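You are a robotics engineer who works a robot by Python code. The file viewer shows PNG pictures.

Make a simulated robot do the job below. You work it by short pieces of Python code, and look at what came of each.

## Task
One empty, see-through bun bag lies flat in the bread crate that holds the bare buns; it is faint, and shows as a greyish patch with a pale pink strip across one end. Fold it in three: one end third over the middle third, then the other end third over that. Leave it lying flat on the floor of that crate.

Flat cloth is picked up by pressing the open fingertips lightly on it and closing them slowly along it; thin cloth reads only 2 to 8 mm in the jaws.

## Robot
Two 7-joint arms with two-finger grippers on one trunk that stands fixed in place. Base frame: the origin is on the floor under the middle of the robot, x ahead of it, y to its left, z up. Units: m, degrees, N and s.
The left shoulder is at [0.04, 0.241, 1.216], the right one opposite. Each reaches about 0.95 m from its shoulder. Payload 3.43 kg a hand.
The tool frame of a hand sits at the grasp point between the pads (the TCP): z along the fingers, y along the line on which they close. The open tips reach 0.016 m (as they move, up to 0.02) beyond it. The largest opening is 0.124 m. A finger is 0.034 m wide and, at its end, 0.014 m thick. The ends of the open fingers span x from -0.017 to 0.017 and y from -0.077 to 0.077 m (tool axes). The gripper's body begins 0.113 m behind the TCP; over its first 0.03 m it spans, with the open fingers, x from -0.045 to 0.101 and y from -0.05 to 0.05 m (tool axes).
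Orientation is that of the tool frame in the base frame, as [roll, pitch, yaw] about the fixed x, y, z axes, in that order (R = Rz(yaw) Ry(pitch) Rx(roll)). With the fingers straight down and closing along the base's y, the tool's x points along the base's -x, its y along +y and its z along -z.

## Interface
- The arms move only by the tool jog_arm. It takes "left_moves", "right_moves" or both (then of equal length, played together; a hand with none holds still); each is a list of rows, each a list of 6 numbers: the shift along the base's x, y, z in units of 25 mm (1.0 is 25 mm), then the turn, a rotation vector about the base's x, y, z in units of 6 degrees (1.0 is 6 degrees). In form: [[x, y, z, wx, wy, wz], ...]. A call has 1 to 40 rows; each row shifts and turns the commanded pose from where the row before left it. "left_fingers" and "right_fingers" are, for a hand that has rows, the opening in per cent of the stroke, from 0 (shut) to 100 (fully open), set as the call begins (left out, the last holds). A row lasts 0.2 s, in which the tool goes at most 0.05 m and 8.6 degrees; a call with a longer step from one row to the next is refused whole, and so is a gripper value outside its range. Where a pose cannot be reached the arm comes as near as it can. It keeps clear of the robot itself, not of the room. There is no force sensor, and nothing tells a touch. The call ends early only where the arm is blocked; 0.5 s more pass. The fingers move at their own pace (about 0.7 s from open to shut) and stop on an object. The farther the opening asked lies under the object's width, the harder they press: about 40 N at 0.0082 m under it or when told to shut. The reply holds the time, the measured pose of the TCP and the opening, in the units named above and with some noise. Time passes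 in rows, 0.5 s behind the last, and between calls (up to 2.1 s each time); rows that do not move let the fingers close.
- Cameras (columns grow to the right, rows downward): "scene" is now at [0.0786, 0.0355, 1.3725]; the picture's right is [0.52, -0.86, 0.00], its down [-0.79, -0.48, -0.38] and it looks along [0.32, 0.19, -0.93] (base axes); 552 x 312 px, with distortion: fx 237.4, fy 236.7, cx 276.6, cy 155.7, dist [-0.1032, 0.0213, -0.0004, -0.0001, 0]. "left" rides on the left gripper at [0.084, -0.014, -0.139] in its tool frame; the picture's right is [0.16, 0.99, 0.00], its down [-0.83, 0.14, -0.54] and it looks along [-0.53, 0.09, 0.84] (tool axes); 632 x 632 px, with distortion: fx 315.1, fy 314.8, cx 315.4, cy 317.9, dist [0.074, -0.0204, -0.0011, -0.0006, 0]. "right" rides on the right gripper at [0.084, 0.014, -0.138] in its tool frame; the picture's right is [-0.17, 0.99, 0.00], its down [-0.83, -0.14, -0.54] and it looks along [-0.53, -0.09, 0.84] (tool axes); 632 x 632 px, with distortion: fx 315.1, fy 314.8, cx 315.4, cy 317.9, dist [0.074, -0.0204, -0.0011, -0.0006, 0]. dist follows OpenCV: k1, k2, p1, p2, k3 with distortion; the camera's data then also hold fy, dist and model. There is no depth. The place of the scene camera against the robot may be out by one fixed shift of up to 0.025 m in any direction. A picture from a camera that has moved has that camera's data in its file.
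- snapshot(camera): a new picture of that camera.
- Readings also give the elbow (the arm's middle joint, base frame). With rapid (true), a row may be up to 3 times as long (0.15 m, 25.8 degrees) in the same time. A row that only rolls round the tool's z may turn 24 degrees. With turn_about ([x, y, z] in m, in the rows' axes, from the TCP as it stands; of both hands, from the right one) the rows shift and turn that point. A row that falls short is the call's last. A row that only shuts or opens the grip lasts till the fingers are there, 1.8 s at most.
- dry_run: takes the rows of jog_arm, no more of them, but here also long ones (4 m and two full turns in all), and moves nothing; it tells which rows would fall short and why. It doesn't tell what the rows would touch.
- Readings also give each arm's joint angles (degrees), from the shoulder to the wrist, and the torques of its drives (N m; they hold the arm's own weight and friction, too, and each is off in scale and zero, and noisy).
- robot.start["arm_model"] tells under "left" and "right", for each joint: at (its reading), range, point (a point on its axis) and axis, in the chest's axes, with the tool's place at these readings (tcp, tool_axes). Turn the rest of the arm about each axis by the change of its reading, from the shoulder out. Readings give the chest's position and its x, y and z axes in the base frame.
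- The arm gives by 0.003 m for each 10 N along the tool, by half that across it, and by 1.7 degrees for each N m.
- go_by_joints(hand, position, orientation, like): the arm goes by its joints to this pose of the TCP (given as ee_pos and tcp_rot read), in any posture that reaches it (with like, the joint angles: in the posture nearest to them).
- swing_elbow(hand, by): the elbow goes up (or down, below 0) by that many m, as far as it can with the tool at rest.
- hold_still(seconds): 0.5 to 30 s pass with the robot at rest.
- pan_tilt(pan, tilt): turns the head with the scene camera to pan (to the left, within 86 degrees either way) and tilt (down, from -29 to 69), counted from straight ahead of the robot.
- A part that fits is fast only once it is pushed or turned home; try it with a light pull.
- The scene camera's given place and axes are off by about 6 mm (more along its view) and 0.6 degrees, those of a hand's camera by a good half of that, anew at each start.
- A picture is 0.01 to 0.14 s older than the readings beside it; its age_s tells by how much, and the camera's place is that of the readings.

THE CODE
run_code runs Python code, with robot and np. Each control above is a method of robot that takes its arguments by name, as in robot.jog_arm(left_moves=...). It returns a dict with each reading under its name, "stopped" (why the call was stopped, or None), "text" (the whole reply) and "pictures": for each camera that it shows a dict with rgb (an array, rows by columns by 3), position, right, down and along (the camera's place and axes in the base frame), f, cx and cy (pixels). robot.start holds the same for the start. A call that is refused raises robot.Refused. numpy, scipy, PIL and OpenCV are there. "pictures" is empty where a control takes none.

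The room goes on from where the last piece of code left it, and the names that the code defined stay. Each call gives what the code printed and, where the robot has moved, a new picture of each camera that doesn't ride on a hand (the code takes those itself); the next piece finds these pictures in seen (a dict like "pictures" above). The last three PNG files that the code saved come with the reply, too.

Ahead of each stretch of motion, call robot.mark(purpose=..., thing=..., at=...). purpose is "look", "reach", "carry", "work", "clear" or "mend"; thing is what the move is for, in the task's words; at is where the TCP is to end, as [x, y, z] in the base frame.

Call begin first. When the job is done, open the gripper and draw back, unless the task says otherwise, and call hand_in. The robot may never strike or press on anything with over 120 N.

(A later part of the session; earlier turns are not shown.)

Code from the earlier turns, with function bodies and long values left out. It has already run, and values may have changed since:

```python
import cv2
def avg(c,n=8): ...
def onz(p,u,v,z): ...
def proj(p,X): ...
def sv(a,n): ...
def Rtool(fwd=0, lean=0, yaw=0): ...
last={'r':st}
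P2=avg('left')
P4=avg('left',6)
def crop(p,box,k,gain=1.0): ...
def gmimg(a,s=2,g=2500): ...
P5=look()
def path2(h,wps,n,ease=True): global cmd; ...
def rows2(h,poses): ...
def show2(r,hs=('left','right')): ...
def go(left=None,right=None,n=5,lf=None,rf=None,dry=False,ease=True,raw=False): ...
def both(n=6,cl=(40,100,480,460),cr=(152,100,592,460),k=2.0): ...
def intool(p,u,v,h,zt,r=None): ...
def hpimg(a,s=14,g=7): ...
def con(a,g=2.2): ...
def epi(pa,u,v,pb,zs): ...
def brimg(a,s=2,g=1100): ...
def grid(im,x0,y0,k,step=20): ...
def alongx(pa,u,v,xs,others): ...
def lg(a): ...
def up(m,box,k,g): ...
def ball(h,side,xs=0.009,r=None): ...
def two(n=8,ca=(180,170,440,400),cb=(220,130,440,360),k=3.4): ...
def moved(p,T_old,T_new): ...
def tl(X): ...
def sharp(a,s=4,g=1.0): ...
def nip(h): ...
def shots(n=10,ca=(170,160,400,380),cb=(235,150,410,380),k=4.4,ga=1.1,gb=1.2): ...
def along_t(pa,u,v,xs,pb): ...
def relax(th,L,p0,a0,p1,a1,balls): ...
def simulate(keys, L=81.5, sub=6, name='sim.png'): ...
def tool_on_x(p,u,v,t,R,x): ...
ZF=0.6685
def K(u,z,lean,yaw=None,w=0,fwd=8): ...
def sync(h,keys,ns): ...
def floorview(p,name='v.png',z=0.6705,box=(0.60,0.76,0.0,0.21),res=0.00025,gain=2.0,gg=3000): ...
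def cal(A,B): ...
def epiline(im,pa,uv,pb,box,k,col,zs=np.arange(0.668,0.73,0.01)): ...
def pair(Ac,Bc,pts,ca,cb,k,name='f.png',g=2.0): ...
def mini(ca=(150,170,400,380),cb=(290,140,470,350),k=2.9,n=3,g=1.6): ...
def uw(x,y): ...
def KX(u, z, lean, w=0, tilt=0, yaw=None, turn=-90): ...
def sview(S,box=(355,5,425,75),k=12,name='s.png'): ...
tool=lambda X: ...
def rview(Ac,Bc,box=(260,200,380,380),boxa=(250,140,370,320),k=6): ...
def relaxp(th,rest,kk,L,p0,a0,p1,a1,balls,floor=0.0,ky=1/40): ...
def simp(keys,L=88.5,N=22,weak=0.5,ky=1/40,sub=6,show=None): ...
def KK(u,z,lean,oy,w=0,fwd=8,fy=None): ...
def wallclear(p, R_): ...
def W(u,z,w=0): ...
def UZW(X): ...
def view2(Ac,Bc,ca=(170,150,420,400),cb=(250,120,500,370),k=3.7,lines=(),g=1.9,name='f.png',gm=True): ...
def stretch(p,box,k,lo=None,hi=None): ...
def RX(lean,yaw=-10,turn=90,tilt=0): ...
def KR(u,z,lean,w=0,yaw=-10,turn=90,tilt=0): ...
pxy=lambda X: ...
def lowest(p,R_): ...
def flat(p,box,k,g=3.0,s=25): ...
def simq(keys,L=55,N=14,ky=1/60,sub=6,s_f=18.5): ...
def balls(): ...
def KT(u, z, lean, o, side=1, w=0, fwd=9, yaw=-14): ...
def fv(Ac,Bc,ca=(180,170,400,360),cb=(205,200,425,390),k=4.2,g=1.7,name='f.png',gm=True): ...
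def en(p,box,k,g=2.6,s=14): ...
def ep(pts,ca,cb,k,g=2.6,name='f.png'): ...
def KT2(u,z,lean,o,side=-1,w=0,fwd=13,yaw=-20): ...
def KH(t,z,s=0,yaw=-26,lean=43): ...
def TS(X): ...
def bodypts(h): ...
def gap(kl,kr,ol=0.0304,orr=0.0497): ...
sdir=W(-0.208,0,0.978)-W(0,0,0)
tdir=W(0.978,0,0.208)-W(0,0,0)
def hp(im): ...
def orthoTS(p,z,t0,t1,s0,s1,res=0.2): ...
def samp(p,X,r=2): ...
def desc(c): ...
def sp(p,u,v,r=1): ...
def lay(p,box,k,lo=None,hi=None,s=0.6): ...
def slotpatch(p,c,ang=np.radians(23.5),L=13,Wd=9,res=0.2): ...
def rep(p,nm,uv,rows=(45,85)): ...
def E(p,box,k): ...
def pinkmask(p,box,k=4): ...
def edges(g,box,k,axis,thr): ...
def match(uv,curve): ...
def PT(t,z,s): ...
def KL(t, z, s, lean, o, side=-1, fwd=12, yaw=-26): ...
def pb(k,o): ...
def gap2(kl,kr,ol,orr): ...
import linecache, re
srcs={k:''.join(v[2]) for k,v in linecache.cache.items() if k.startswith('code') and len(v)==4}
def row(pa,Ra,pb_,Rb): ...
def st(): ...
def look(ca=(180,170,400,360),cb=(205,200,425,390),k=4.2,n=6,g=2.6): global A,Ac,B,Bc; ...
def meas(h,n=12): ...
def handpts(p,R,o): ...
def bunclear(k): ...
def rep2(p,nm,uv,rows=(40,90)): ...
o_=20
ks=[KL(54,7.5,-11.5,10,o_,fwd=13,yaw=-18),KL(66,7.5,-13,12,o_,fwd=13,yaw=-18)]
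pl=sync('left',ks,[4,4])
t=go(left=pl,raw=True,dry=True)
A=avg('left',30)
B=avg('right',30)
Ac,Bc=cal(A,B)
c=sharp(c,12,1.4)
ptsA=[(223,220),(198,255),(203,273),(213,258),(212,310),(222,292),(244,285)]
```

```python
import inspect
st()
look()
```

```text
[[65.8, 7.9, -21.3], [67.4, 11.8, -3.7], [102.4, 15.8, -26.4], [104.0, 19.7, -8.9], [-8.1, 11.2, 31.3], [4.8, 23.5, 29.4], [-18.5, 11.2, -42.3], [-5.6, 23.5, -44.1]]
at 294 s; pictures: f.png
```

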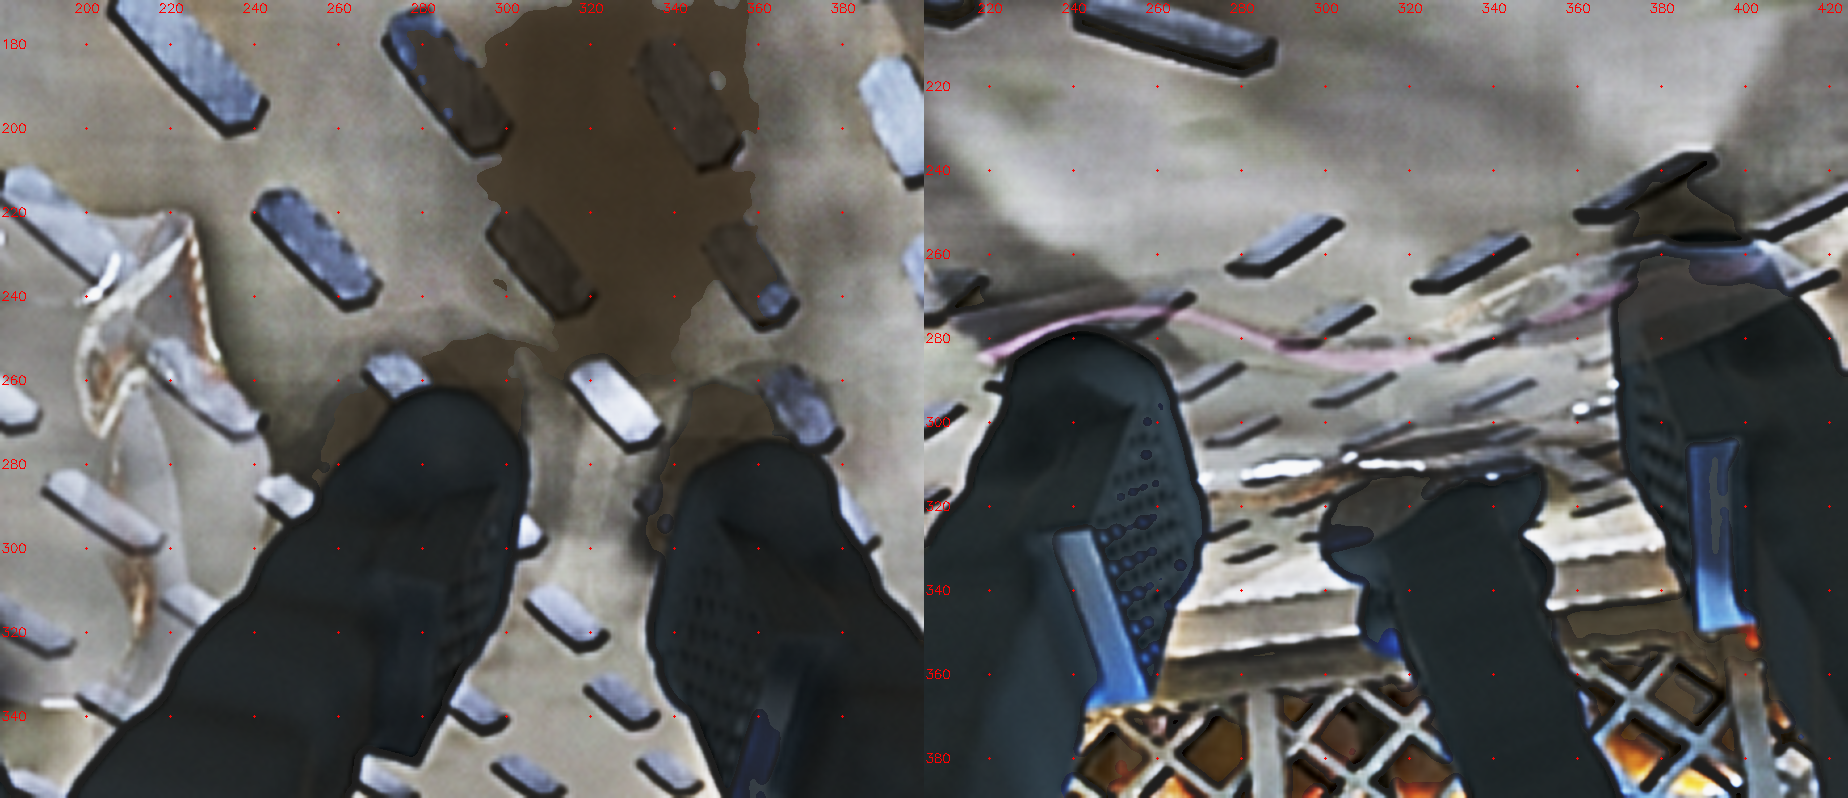

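```python
S=avg('scene',6)
def up(a,k): return cv2.resize(a,None,fx=k,fy=k,interpolation=cv2.INTER_CUBIC)
sv(np.hstack([up(A['rgb'],1.5),up(B['rgb'],1.5)]),'g.png')
sv(up(S['rgb'],3),'s.png')
sv(en(Ac,(70,150,310,430),4.5,2.2),'f.png')
print(Ac['position'],TS(np.array(Ac['position'])),TS(np.array(Bc['position'])))
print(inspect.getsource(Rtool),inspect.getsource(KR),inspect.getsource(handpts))
print(last['r']['text'])
```

```text
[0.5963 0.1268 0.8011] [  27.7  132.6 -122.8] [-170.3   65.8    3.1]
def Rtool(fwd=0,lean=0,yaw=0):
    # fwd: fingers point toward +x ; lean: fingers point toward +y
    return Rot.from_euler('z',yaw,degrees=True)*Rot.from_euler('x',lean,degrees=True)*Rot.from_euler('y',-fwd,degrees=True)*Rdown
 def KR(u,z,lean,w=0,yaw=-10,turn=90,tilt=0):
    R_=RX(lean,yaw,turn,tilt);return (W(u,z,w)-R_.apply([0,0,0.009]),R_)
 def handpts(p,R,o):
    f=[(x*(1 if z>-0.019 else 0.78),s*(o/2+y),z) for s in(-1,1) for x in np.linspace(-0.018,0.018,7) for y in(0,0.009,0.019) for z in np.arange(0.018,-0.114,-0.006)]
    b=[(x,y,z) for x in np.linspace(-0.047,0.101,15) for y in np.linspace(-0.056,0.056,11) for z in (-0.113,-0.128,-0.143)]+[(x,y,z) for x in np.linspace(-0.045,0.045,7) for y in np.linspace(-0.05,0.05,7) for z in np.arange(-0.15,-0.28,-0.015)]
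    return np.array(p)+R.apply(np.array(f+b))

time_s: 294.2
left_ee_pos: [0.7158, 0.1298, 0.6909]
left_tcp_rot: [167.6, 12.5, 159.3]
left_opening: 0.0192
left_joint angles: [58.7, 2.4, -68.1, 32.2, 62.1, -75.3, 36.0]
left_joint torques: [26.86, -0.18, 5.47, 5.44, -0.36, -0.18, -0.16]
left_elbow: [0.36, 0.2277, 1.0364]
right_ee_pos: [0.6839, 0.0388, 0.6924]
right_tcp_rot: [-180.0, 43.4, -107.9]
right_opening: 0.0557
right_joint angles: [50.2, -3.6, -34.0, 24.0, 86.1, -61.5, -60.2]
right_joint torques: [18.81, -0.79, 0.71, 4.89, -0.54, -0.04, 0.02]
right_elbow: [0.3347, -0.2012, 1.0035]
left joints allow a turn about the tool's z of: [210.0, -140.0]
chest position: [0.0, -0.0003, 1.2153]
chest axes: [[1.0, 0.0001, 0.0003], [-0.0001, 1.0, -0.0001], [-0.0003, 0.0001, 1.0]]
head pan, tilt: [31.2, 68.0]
at 294 s; pictures: g.png, s.png, f.png
```

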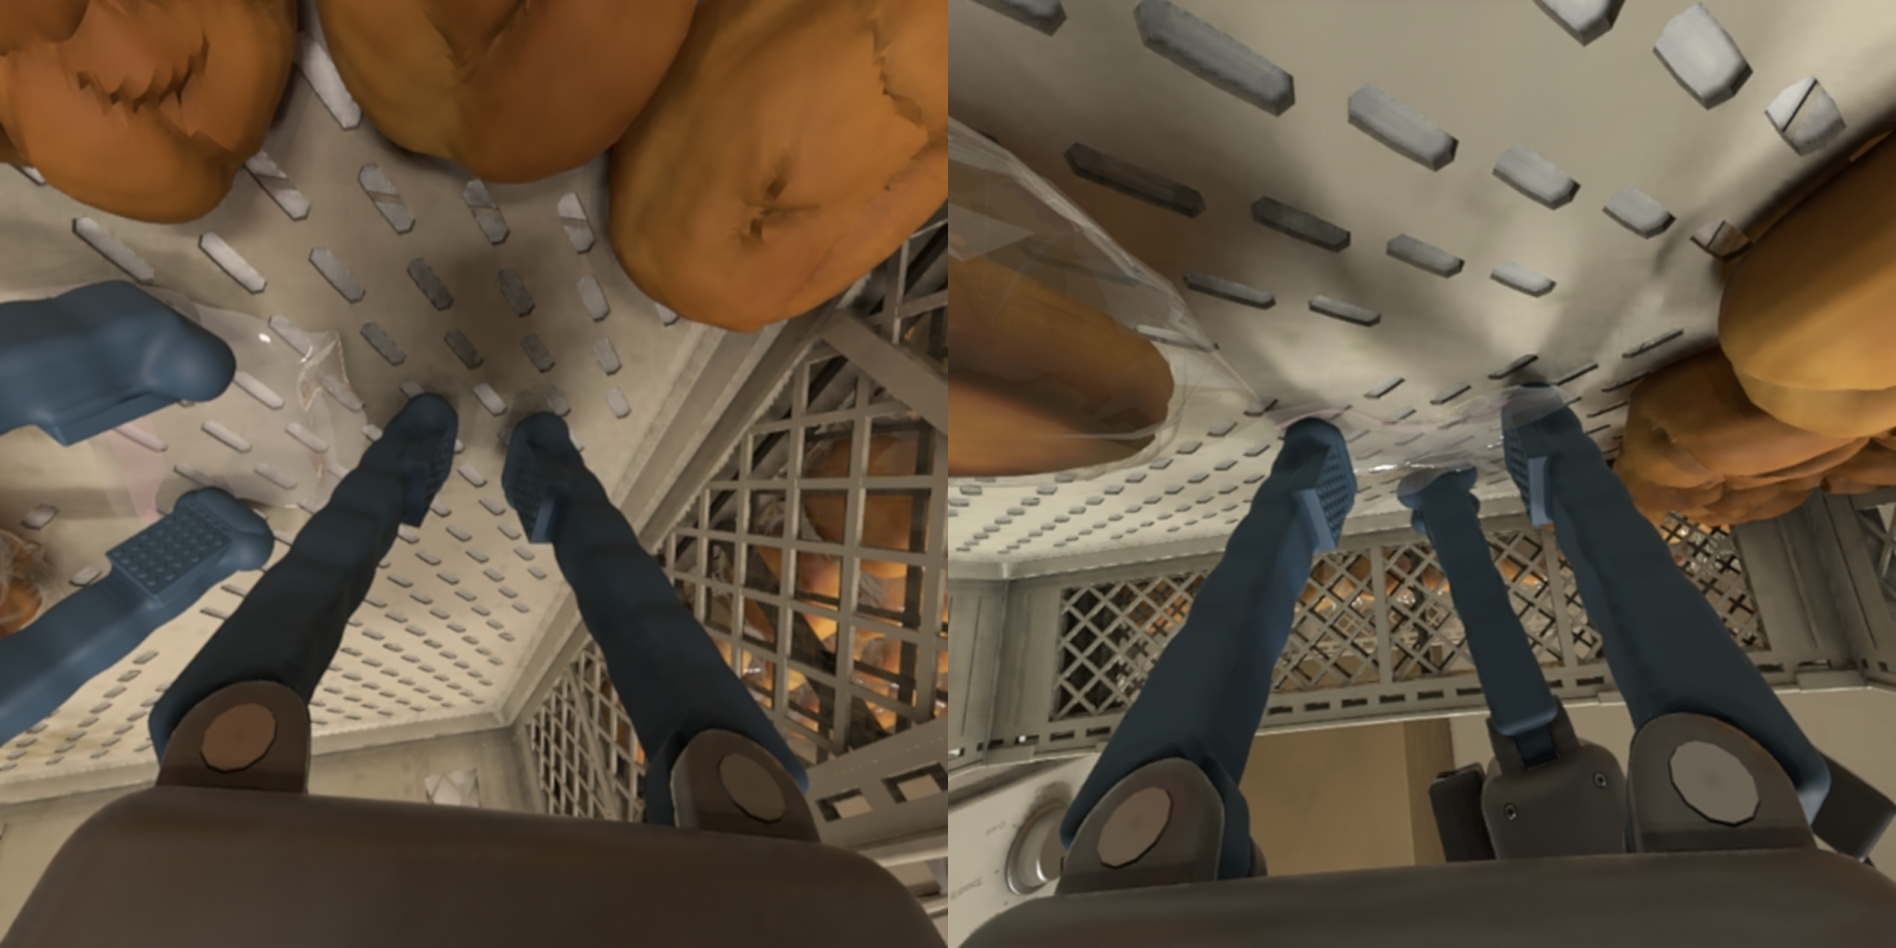

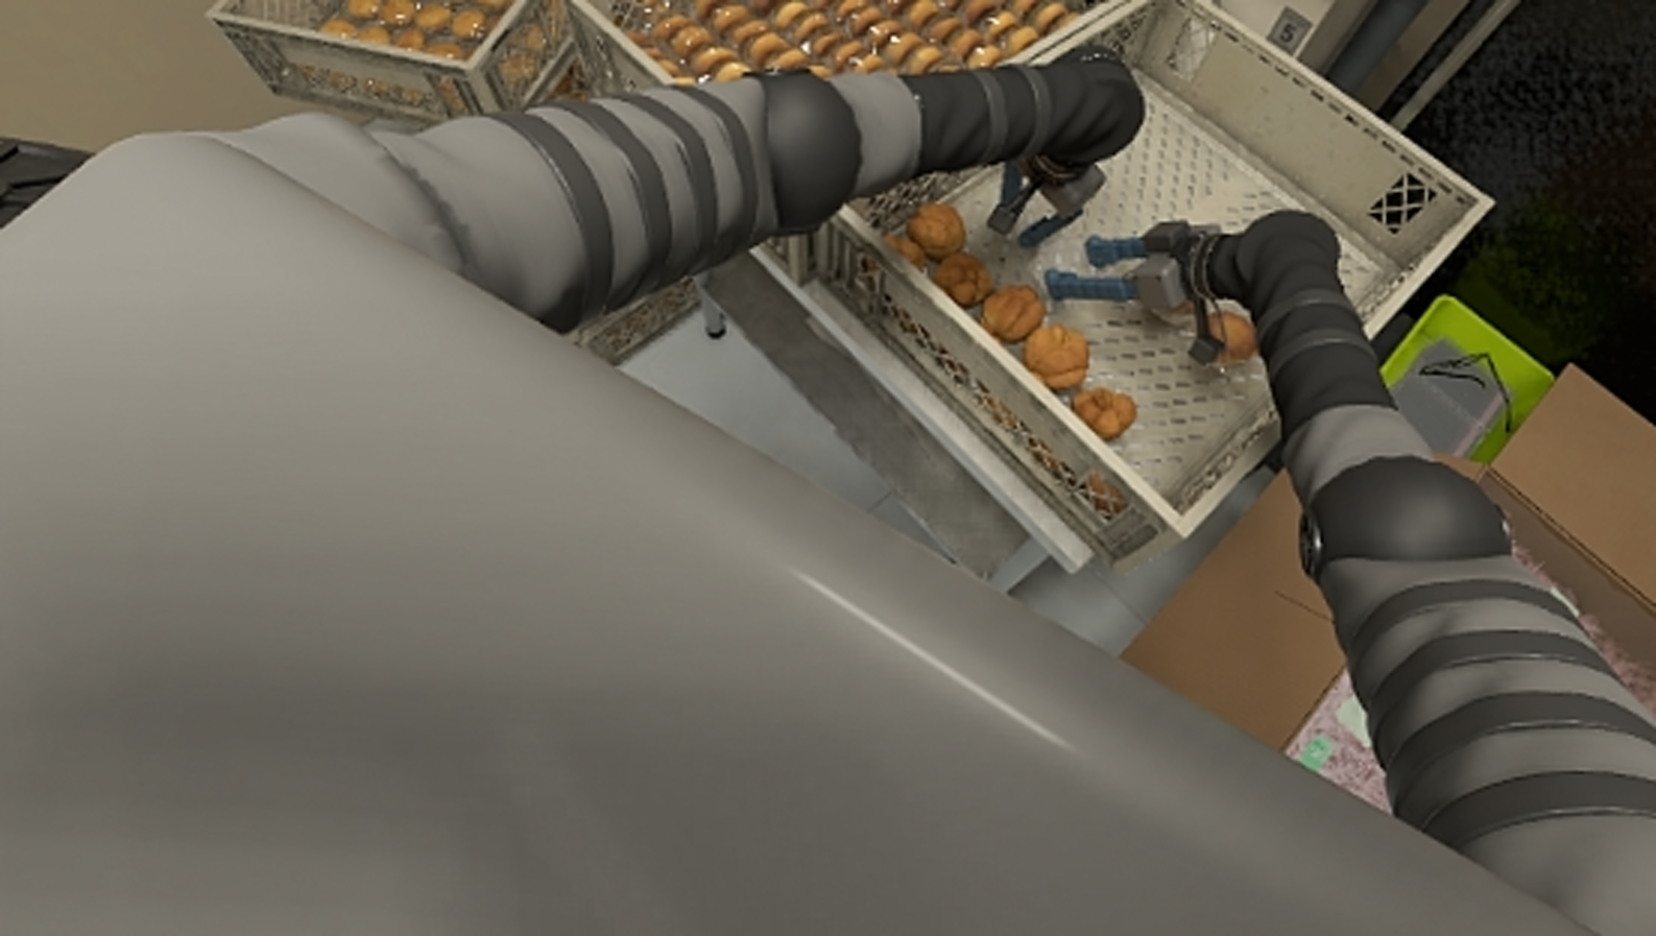

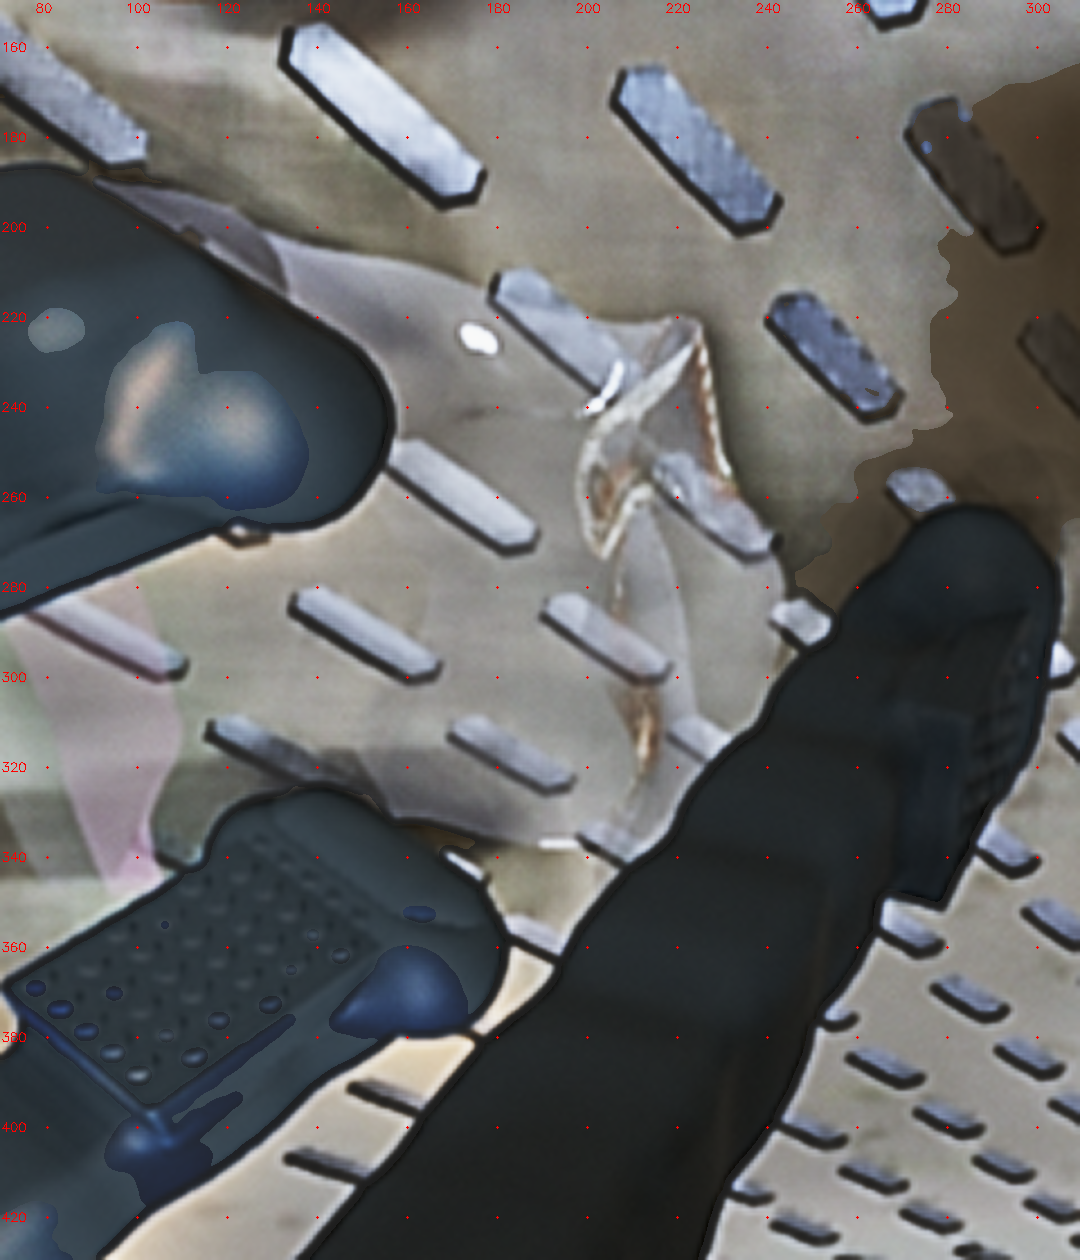

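```python
A=avg('left',16);B=avg('right',16);Ac,Bc=cal(A,B)
sv(np.hstack([en(Ac,(165,205,260,350),9,2.4),lay(Ac,(165,205,260,350),9)]),'f.png')
sv(en(Bc,(255,250,385,335),14,2.2),'g.png')
print(len(srcs), type(srcs))
```

```text
0.17772174 0.41844666
155 <class 'dict'>
at 294 s; pictures: f.png, g.png
```

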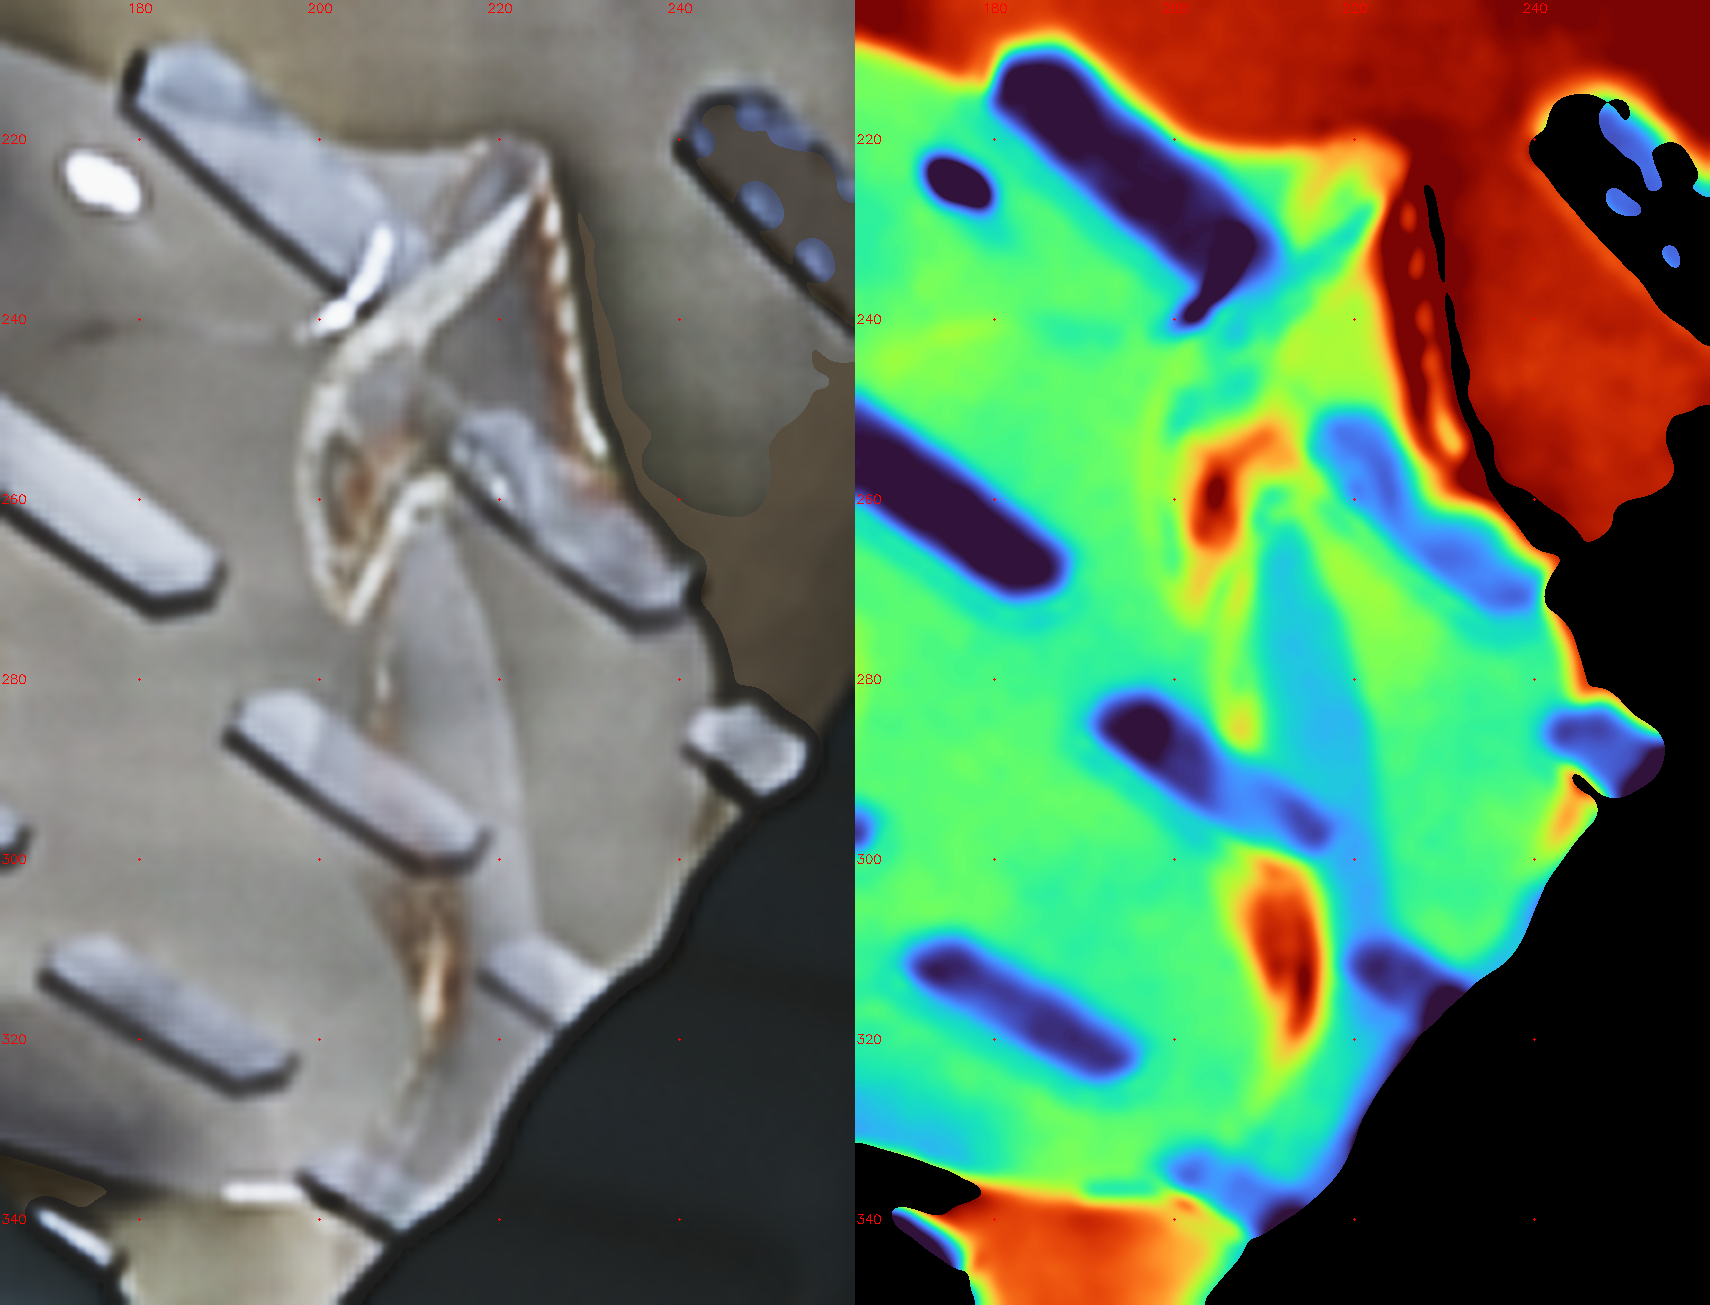

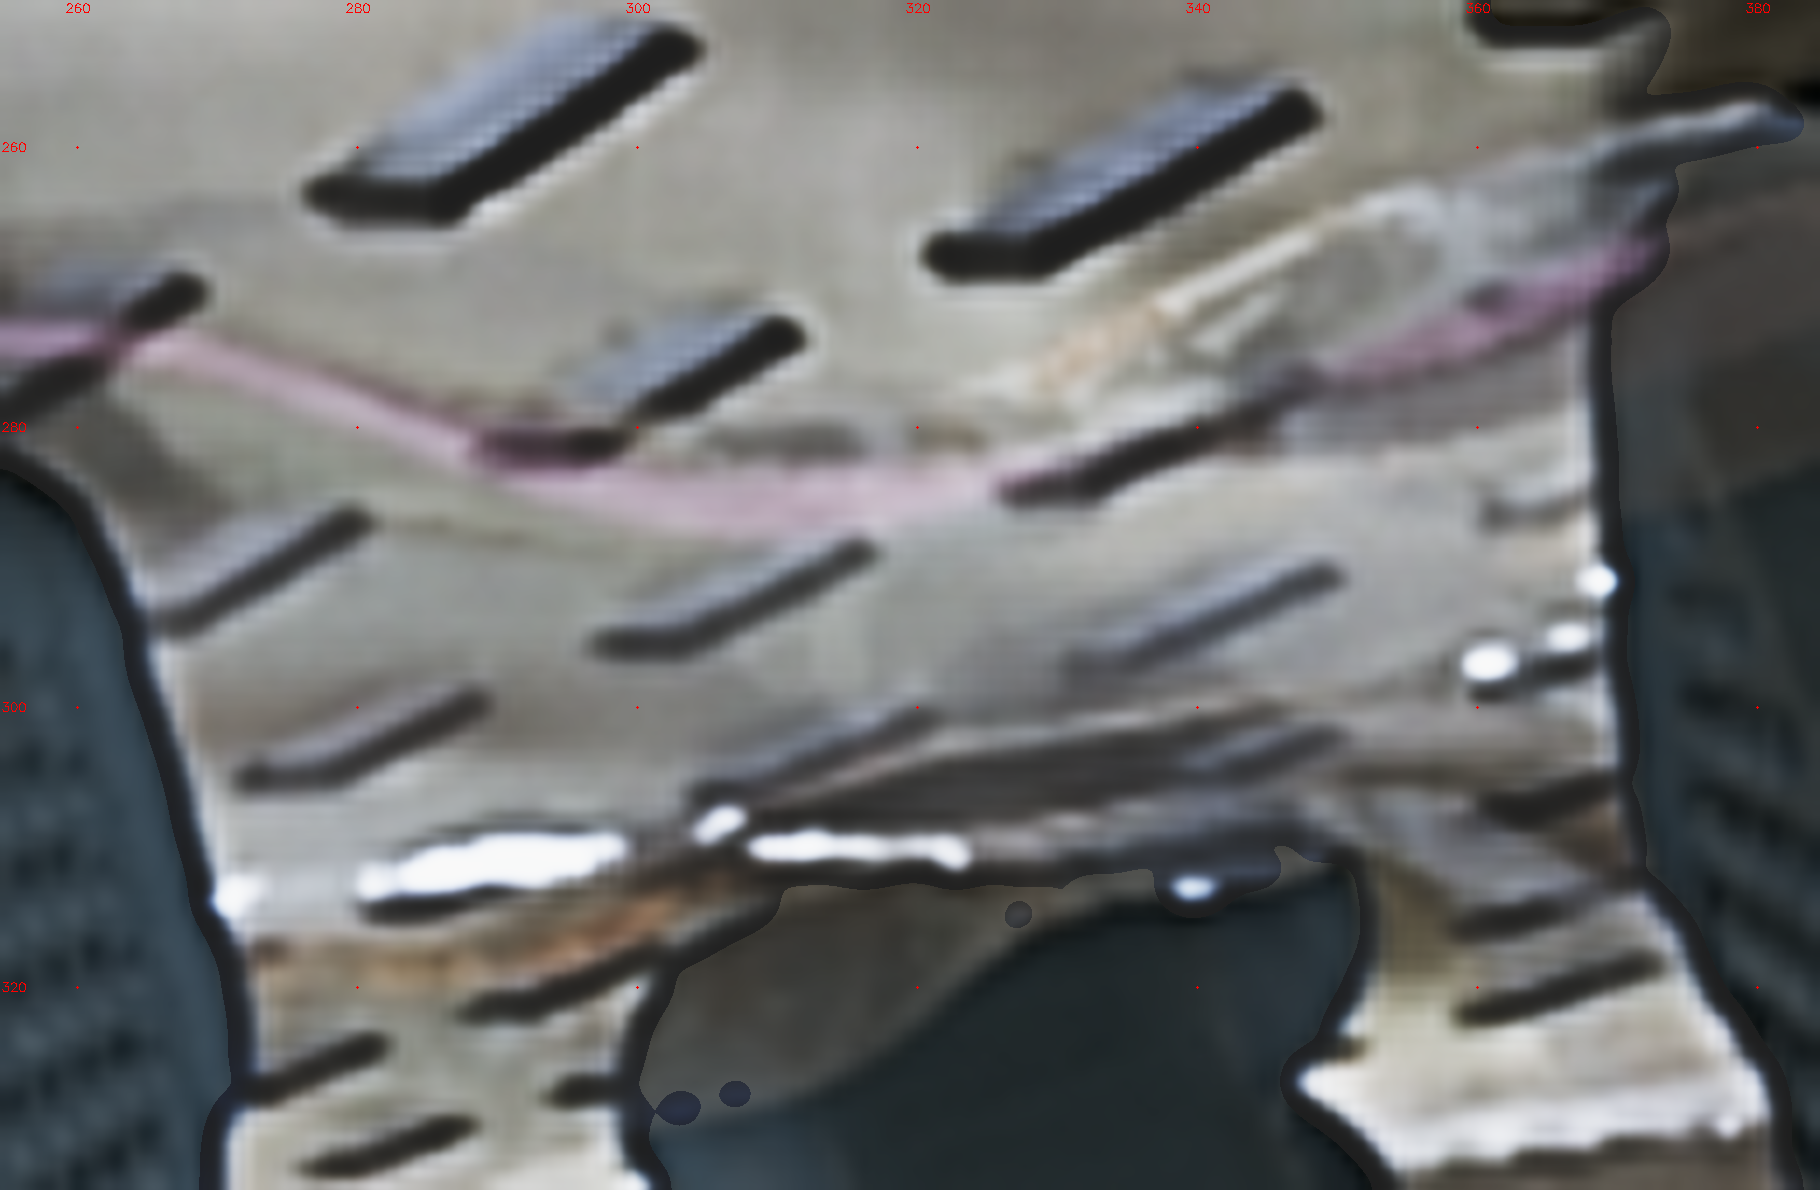

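```python
ks=list(srcs.keys());print(ks[-12:])
import linecache
kk=[k for k in linecache.cache.keys() if not k.endswith('.py')]
print(len(kk),kk[-5:])
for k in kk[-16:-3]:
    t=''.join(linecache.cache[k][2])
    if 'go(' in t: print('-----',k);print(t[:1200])
for nm,uv in dict(edge_c=(245,287),edge_n=(225,222),edge_m=(232,256),edge_f=(208,341),edge_f2=(238,310),val=(222,290),crest=(207,285),crest_n=(198,255),tip=(204,273)).items():
    print(nm,[TS(onz(Ac,*uv,ZF+z/1000)).tolist() for z in(3,10,18)])
```

```text
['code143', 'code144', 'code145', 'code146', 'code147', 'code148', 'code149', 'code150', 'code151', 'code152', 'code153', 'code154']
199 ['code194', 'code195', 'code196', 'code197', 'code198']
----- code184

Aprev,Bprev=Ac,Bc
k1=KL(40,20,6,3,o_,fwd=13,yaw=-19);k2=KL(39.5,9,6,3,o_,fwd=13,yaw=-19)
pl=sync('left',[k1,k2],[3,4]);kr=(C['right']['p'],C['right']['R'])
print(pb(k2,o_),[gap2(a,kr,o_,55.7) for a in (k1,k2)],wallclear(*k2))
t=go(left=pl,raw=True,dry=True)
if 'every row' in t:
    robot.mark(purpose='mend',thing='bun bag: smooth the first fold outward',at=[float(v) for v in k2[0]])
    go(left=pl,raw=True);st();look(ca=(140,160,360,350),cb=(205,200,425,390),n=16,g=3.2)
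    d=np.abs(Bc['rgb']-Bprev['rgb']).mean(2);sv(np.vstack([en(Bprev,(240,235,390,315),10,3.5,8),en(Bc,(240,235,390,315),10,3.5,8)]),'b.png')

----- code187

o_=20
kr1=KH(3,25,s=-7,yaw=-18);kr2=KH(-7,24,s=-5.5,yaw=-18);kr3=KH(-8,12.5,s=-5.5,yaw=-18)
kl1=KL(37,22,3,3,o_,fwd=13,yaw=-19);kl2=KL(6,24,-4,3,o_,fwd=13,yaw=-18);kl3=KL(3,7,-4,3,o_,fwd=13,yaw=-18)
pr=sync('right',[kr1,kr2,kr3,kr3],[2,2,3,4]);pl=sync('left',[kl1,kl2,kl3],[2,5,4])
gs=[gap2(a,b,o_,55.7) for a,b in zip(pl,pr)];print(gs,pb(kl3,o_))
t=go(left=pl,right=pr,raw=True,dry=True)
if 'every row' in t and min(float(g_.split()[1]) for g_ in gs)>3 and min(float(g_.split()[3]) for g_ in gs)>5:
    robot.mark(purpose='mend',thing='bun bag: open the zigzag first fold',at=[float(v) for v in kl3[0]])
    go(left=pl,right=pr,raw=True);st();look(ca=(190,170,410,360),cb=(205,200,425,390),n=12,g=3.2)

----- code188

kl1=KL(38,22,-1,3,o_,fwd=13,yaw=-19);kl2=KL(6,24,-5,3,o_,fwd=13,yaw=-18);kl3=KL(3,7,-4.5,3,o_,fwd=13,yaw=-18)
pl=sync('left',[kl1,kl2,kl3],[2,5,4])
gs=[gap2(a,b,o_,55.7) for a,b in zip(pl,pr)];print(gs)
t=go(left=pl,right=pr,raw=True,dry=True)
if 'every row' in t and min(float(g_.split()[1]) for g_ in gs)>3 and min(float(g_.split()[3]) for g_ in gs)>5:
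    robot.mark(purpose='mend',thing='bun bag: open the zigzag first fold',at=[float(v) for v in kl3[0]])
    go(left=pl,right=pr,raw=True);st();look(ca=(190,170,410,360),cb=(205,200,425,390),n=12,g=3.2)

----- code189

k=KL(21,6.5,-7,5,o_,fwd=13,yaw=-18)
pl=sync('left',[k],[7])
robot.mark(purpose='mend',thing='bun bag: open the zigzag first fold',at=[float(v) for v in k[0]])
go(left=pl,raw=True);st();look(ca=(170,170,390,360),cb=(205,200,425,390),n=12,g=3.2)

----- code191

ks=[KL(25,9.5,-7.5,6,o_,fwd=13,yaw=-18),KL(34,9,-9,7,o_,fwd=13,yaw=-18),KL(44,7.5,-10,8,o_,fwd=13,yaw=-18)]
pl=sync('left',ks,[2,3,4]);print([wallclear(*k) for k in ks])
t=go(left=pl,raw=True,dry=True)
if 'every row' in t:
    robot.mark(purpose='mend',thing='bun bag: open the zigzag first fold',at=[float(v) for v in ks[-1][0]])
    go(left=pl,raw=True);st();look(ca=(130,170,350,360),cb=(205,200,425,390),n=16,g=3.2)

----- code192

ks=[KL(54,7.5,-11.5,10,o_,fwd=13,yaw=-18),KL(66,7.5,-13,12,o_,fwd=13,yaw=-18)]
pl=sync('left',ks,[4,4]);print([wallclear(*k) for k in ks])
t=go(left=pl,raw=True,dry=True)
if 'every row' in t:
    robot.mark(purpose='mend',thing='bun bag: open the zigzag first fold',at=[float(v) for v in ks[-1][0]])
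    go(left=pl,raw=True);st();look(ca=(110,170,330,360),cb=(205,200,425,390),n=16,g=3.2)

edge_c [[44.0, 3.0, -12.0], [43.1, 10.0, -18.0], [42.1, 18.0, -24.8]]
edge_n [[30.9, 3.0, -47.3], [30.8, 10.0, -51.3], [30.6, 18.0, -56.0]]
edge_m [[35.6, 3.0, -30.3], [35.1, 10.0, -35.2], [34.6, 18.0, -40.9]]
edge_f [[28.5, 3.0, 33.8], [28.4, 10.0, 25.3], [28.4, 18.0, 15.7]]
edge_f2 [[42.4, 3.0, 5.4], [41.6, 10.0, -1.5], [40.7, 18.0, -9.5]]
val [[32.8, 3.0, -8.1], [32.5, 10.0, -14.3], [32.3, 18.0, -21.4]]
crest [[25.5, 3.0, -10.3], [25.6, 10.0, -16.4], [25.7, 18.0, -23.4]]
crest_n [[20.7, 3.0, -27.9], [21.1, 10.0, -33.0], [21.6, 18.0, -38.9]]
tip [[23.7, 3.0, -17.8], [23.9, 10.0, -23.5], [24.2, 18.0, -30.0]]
at 294 s; pictures: none, as the robot has not moved
```

```python
g_=globals()
for k_,v_ in list(g_.items()):
    if isinstance(v_,dict) and 'rgb' in v_: print(k_,v_['rgb'].shape,np.round(v_['position'],3),TS(np.array(v_['position'])))
import os;print(os.listdir('.'))
for nm,uv in dict(n1=(135,203),n2=(160,206),n3=(178,211),n4=(202,221),f1=(165,331),f2=(180,336),f3=(195,338),pk_f=(98,348),pk_n=(95,190),mouth=(165,290)).items():
    print(nm,[TS(onz(Ac,*uv,ZF+z/1000)).tolist() for z in(3,8)])
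```

```text
P2 (632, 632, 3) [0.568 0.105 0.817] [  -4.4  148.3 -138.3]
P3 (632, 632, 3) [0.568 0.102 0.807] [  -7.   138.7 -137.3]
p (632, 632, 3) [0.613 0.133 0.862] [  40.7  193.1 -111.1]
P4 (632, 632, 3) [0.568 0.1   0.804] [  -9.   135.  -136.2]
S (312, 552, 3) [0.078 0.036 1.373] [-281.5  704.  -548.5]
Rr (632, 632, 3) [ 0.386 -0.131  1.085] [-296.1  416.2 -198.7]
P5 (632, 632, 3) [0.568 0.094 0.838] [ -14.5  169.6 -133.8]
Pn (632, 632, 3) [0.568 0.094 0.838] [ -14.5  169.6 -133.8]
A (632, 632, 3) [0.596 0.127 0.801] [  27.7  132.6 -122.8]
B (632, 632, 3) [ 0.623 -0.106  0.734] [-170.3   65.8    3.1]
S2 (312, 552, 3) [0.079 0.035 1.372] [-281.4  704.  -548.1]
A2 (632, 632, 3) [0.567 0.217 0.982] [  95.9  314.  -188.7]
A3 (632, 632, 3) [0.566 0.152 0.951] [  37.2  282.7 -161.2]
A2m (632, 632, 3) [0.566 0.203 1.035] [  83.1  366.6 -183.5]
A3m (632, 632, 3) [0.565 0.143 0.996] [  28.3  327.6 -157.9]
S2m (312, 552, 3) [ 0.078 -0.024  1.4  ] [-335.5  731.6 -522.7]
A4 (632, 632, 3) [0.568 0.186 0.935] [  68.9  266.7 -174.6]
Ac (632, 632, 3) [0.596 0.127 0.801] [  27.7  132.6 -122.8]
Bc (632, 632, 3) [ 0.623 -0.106  0.734] [-170.3   65.8    3.1]
A5 (632, 632, 3) [0.568 0.227 0.967] [ 105.5  298.4 -191.9]
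Sc (312, 552, 3) [0.079 0.035 1.372] [-281.4  704.  -548.1]
dd (312, 552, 3) [0.079 0.035 1.372] [-281.4  704.  -548.1]
S0 (312, 552, 3) [0.079 0.036 1.373] [-281.4  704.  -548.1]
Bw (632, 632, 3) [ 0.555 -0.033  0.795] [-134.   126.7  -89.6]
Aw (632, 632, 3) [0.564 0.044 0.82 ] [ -60.8  151.4 -115.6]
A0 (632, 632, 3) [0.591 0.139 0.849] [  35.9  180.1 -133.1]
Aend (632, 632, 3) [0.613 0.133 0.862] [  40.7  193.1 -111.1]
Bend (632, 632, 3) [ 0.604 -0.082  0.772] [-156.5  103.9  -24.8]
S1 (312, 552, 3) [0.079 0.036 1.373] [-281.3  704.  -548.1]
Ap (632, 632, 3) [0.608 0.134 0.808] [  39.1  139.9 -115.6]
Aprev (632, 632, 3) [0.607 0.127 0.838] [  33.   169.4 -113.6]
Bprev (632, 632, 3) [ 0.625 -0.092  0.736] [-156.2   67.4   -1.2]
['now.json', '.link', 'r.png', '.new', 'a.png', 'g.png', '.mark', 'c.png', 's.png', 'v2.png', '.shown', 'v.png', 'l.png', 'printed.txt', 'pics', 'f1.png', 'f0.png', 'sim.png', 'o.png', 'f.png', 'b.png']
n1 [[-2.3, 3.0, -48.0], [-1.1, 8.0, -50.9]]
n2 [[6.3, 3.0, -48.8], [7.1, 8.0, -51.7]]
n3 [[12.7, 3.0, -48.2], [13.3, 8.0, -51.1]]
n4 [[21.9, 3.0, -45.7], [22.1, 8.0, -48.6]]
f1 [[5.8, 3.0, 27.1], [6.6, 8.0, 21.3]]
f2 [[13.3, 3.0, 30.7], [13.9, 8.0, 24.8]]
f3 [[21.3, 3.0, 31.8], [21.4, 8.0, 25.8]]
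pk_f [[-27.3, 3.0, 45.0], [-25.2, 8.0, 38.5]]
pk_n [[-14.7, 3.0, -50.0], [-13.1, 8.0, -52.8]]
mouth [[6.5, 3.0, -3.8], [7.4, 8.0, -8.5]]
at 294 s; pictures: none, as the robot has not moved
```

```python
def rect(p,t0=-70,t1=130,s0=-90,s1=70,k=4.5,z=3,g=3.0):
    T,S_=np.meshgrid(np.arange(t0,t1,1/k),np.arange(s0,s1,1/k))
    X=PT(0,z,0)[None,None]+T[...,None]*tdir+S_[...,None]*sdir-np.array(p['position'])
    x=X@np.array(p['right']);y=X@np.array(p['down']);w=X@np.array(p['along']);x/=w;y/=w
    k1,k2,p1,p2=0.074,-0.0204,-0.0011,-0.0006;r2=x*x+y*y;f=1+k1*r2+k2*r2*r2
    xd=x*f+2*p1*x*y+p2*(r2+2*x*x);yd=y*f+p1*(r2+2*y*y)+2*p2*x*y
    c=cv2.remap(p['rgb'].astype(np.float32),(xd*315.1+p['cx']).astype(np.float32),(yd*314.8+p['cy']).astype(np.float32),cv2.INTER_CUBIC)
    y_=c.mean(2);m=(y_>0.62*np.percentile(y_,70)).astype(np.float32)[...,None]
    bg=(cv2.GaussianBlur(c*m,(0,0),20*k)+0.3)/(cv2.GaussianBlur(m,(0,0),20*k)[...,None]+0.002)
    o=np.clip(140+110*np.tanh((c/bg-1)*g*1.5),0,255).astype(np.uint8).copy()
    for t in range(int(np.ceil(t0/20))*20,t1,20):
        cv2.putText(o,str(t),(int((t-t0)*k)-8,12),0,0.4,(255,0,0),1)
        for s in range(int(np.ceil(s0/20))*20,s1,20):
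            cv2.circle(o,(int((t-t0)*k),int((s-s0)*k)),1,(255,0,0),-1);cv2.putText(o,str(s),(2,int((s-s0)*k)+4),0,0.4,(255,0,0),1)
    return o
sv(np.vstack([np.hstack([rect(P2),rect(P4)]),np.hstack([rect(P5),rect(Ac)])]),'f.png')
```

```text
at 294 s; pictures: f.png
```

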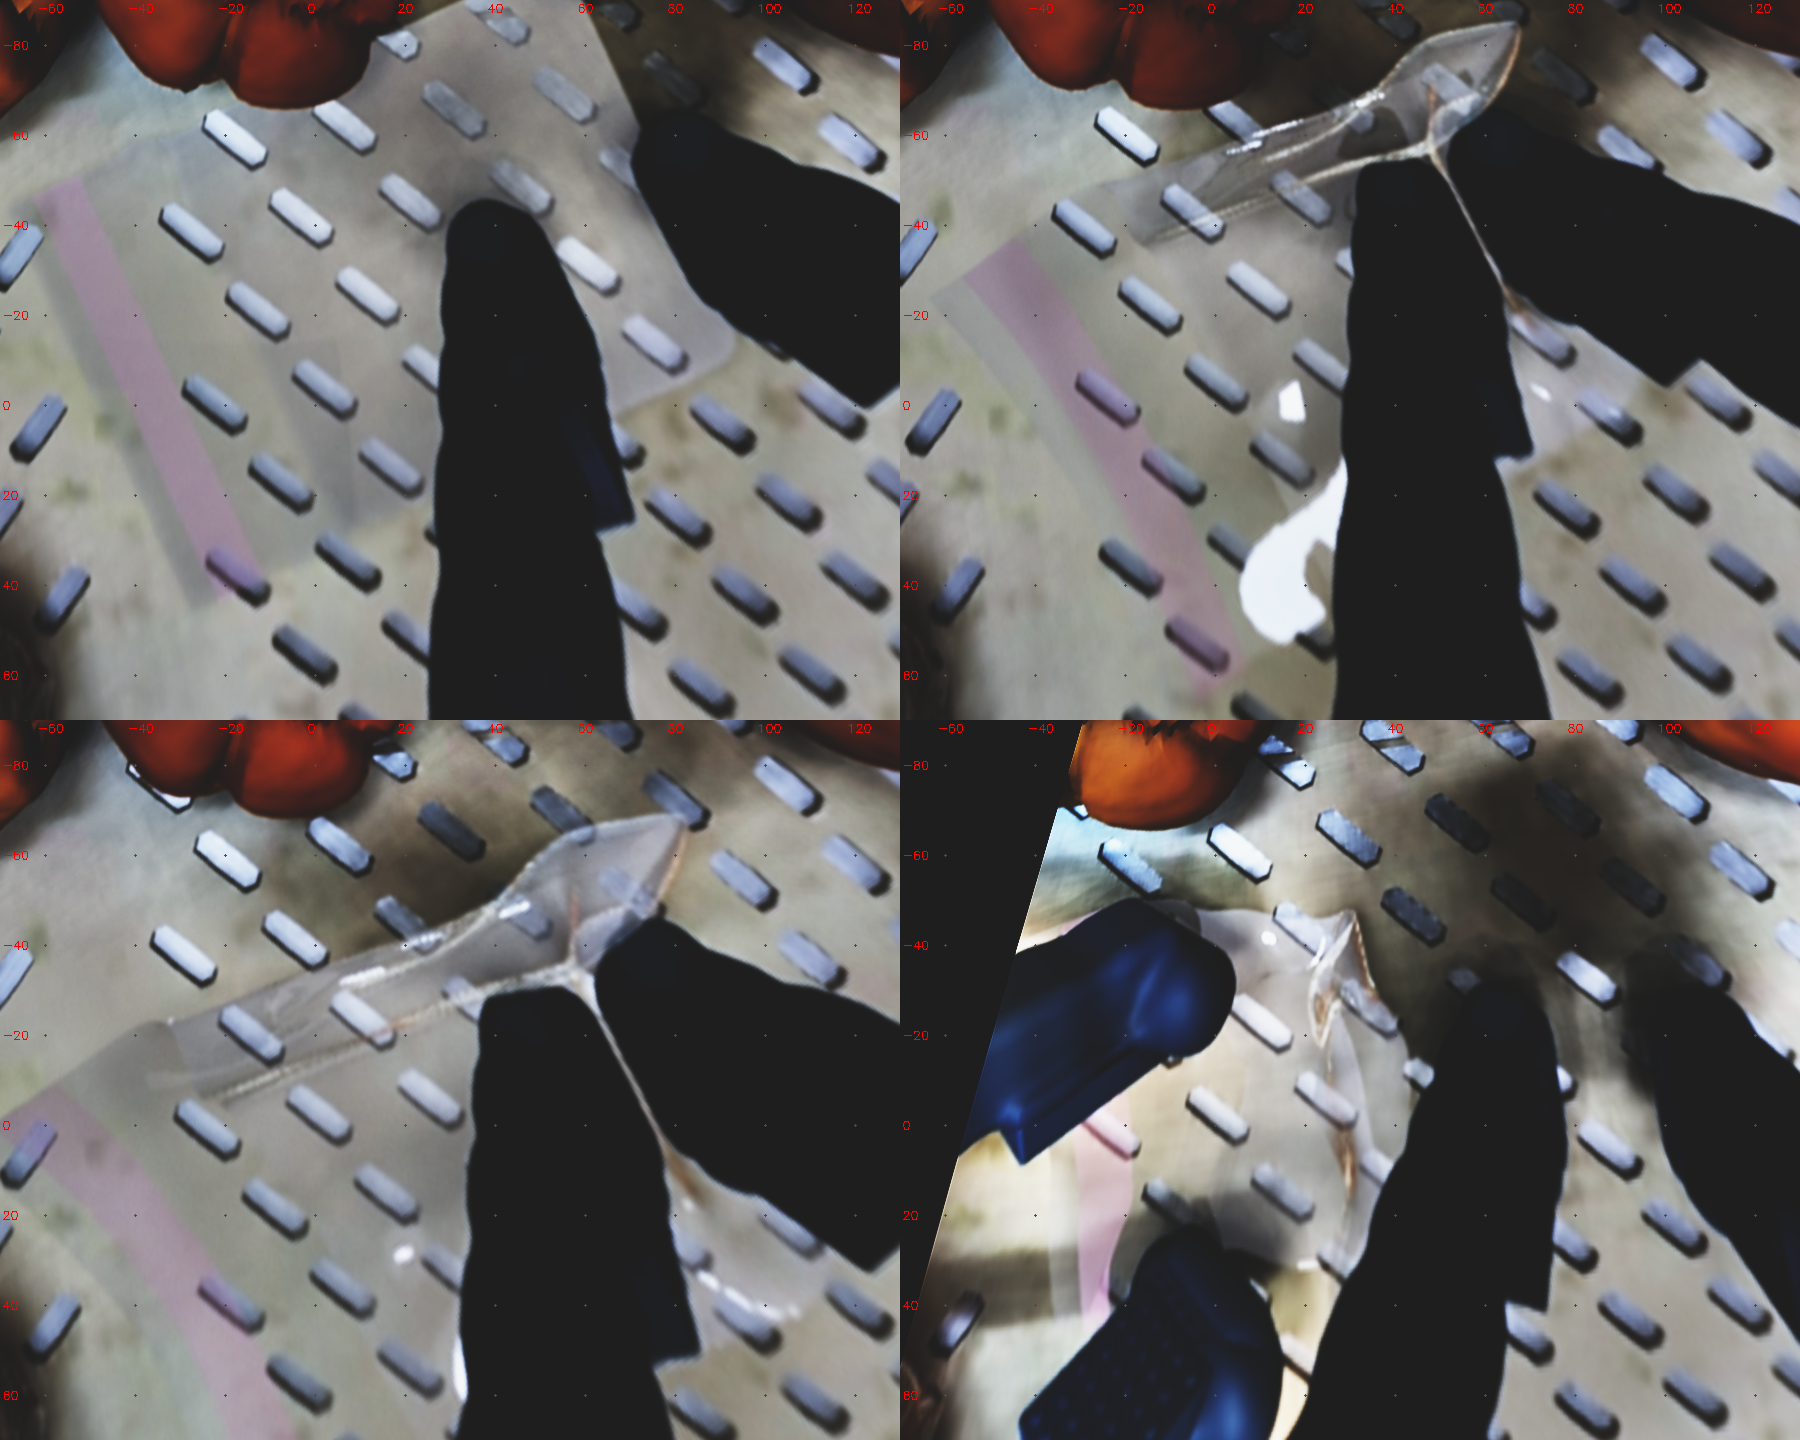

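```python
c=crop(Bc,(235,255,405,355),11).astype(np.float32)
c=255*(np.clip(c,1,255)/255)**0.55
c=sharp(c,12,1.2)
c=np.clip((c-60)*1.5,0,255)
im=grid(c,235,255,11)
for t in (28,):
    for z in (0,10,20,30):
        for s in range(-50,41,10):
            u,v=proj(Bc,PT(t,z,s));cv2.circle(im,(int((u-235+.5)*11),int((v-255+.5)*11)),2,(0,255,255) if s else (255,255,0),-1)
sv(im,'f.png')
```

```text
at 294 s; pictures: f.png
```

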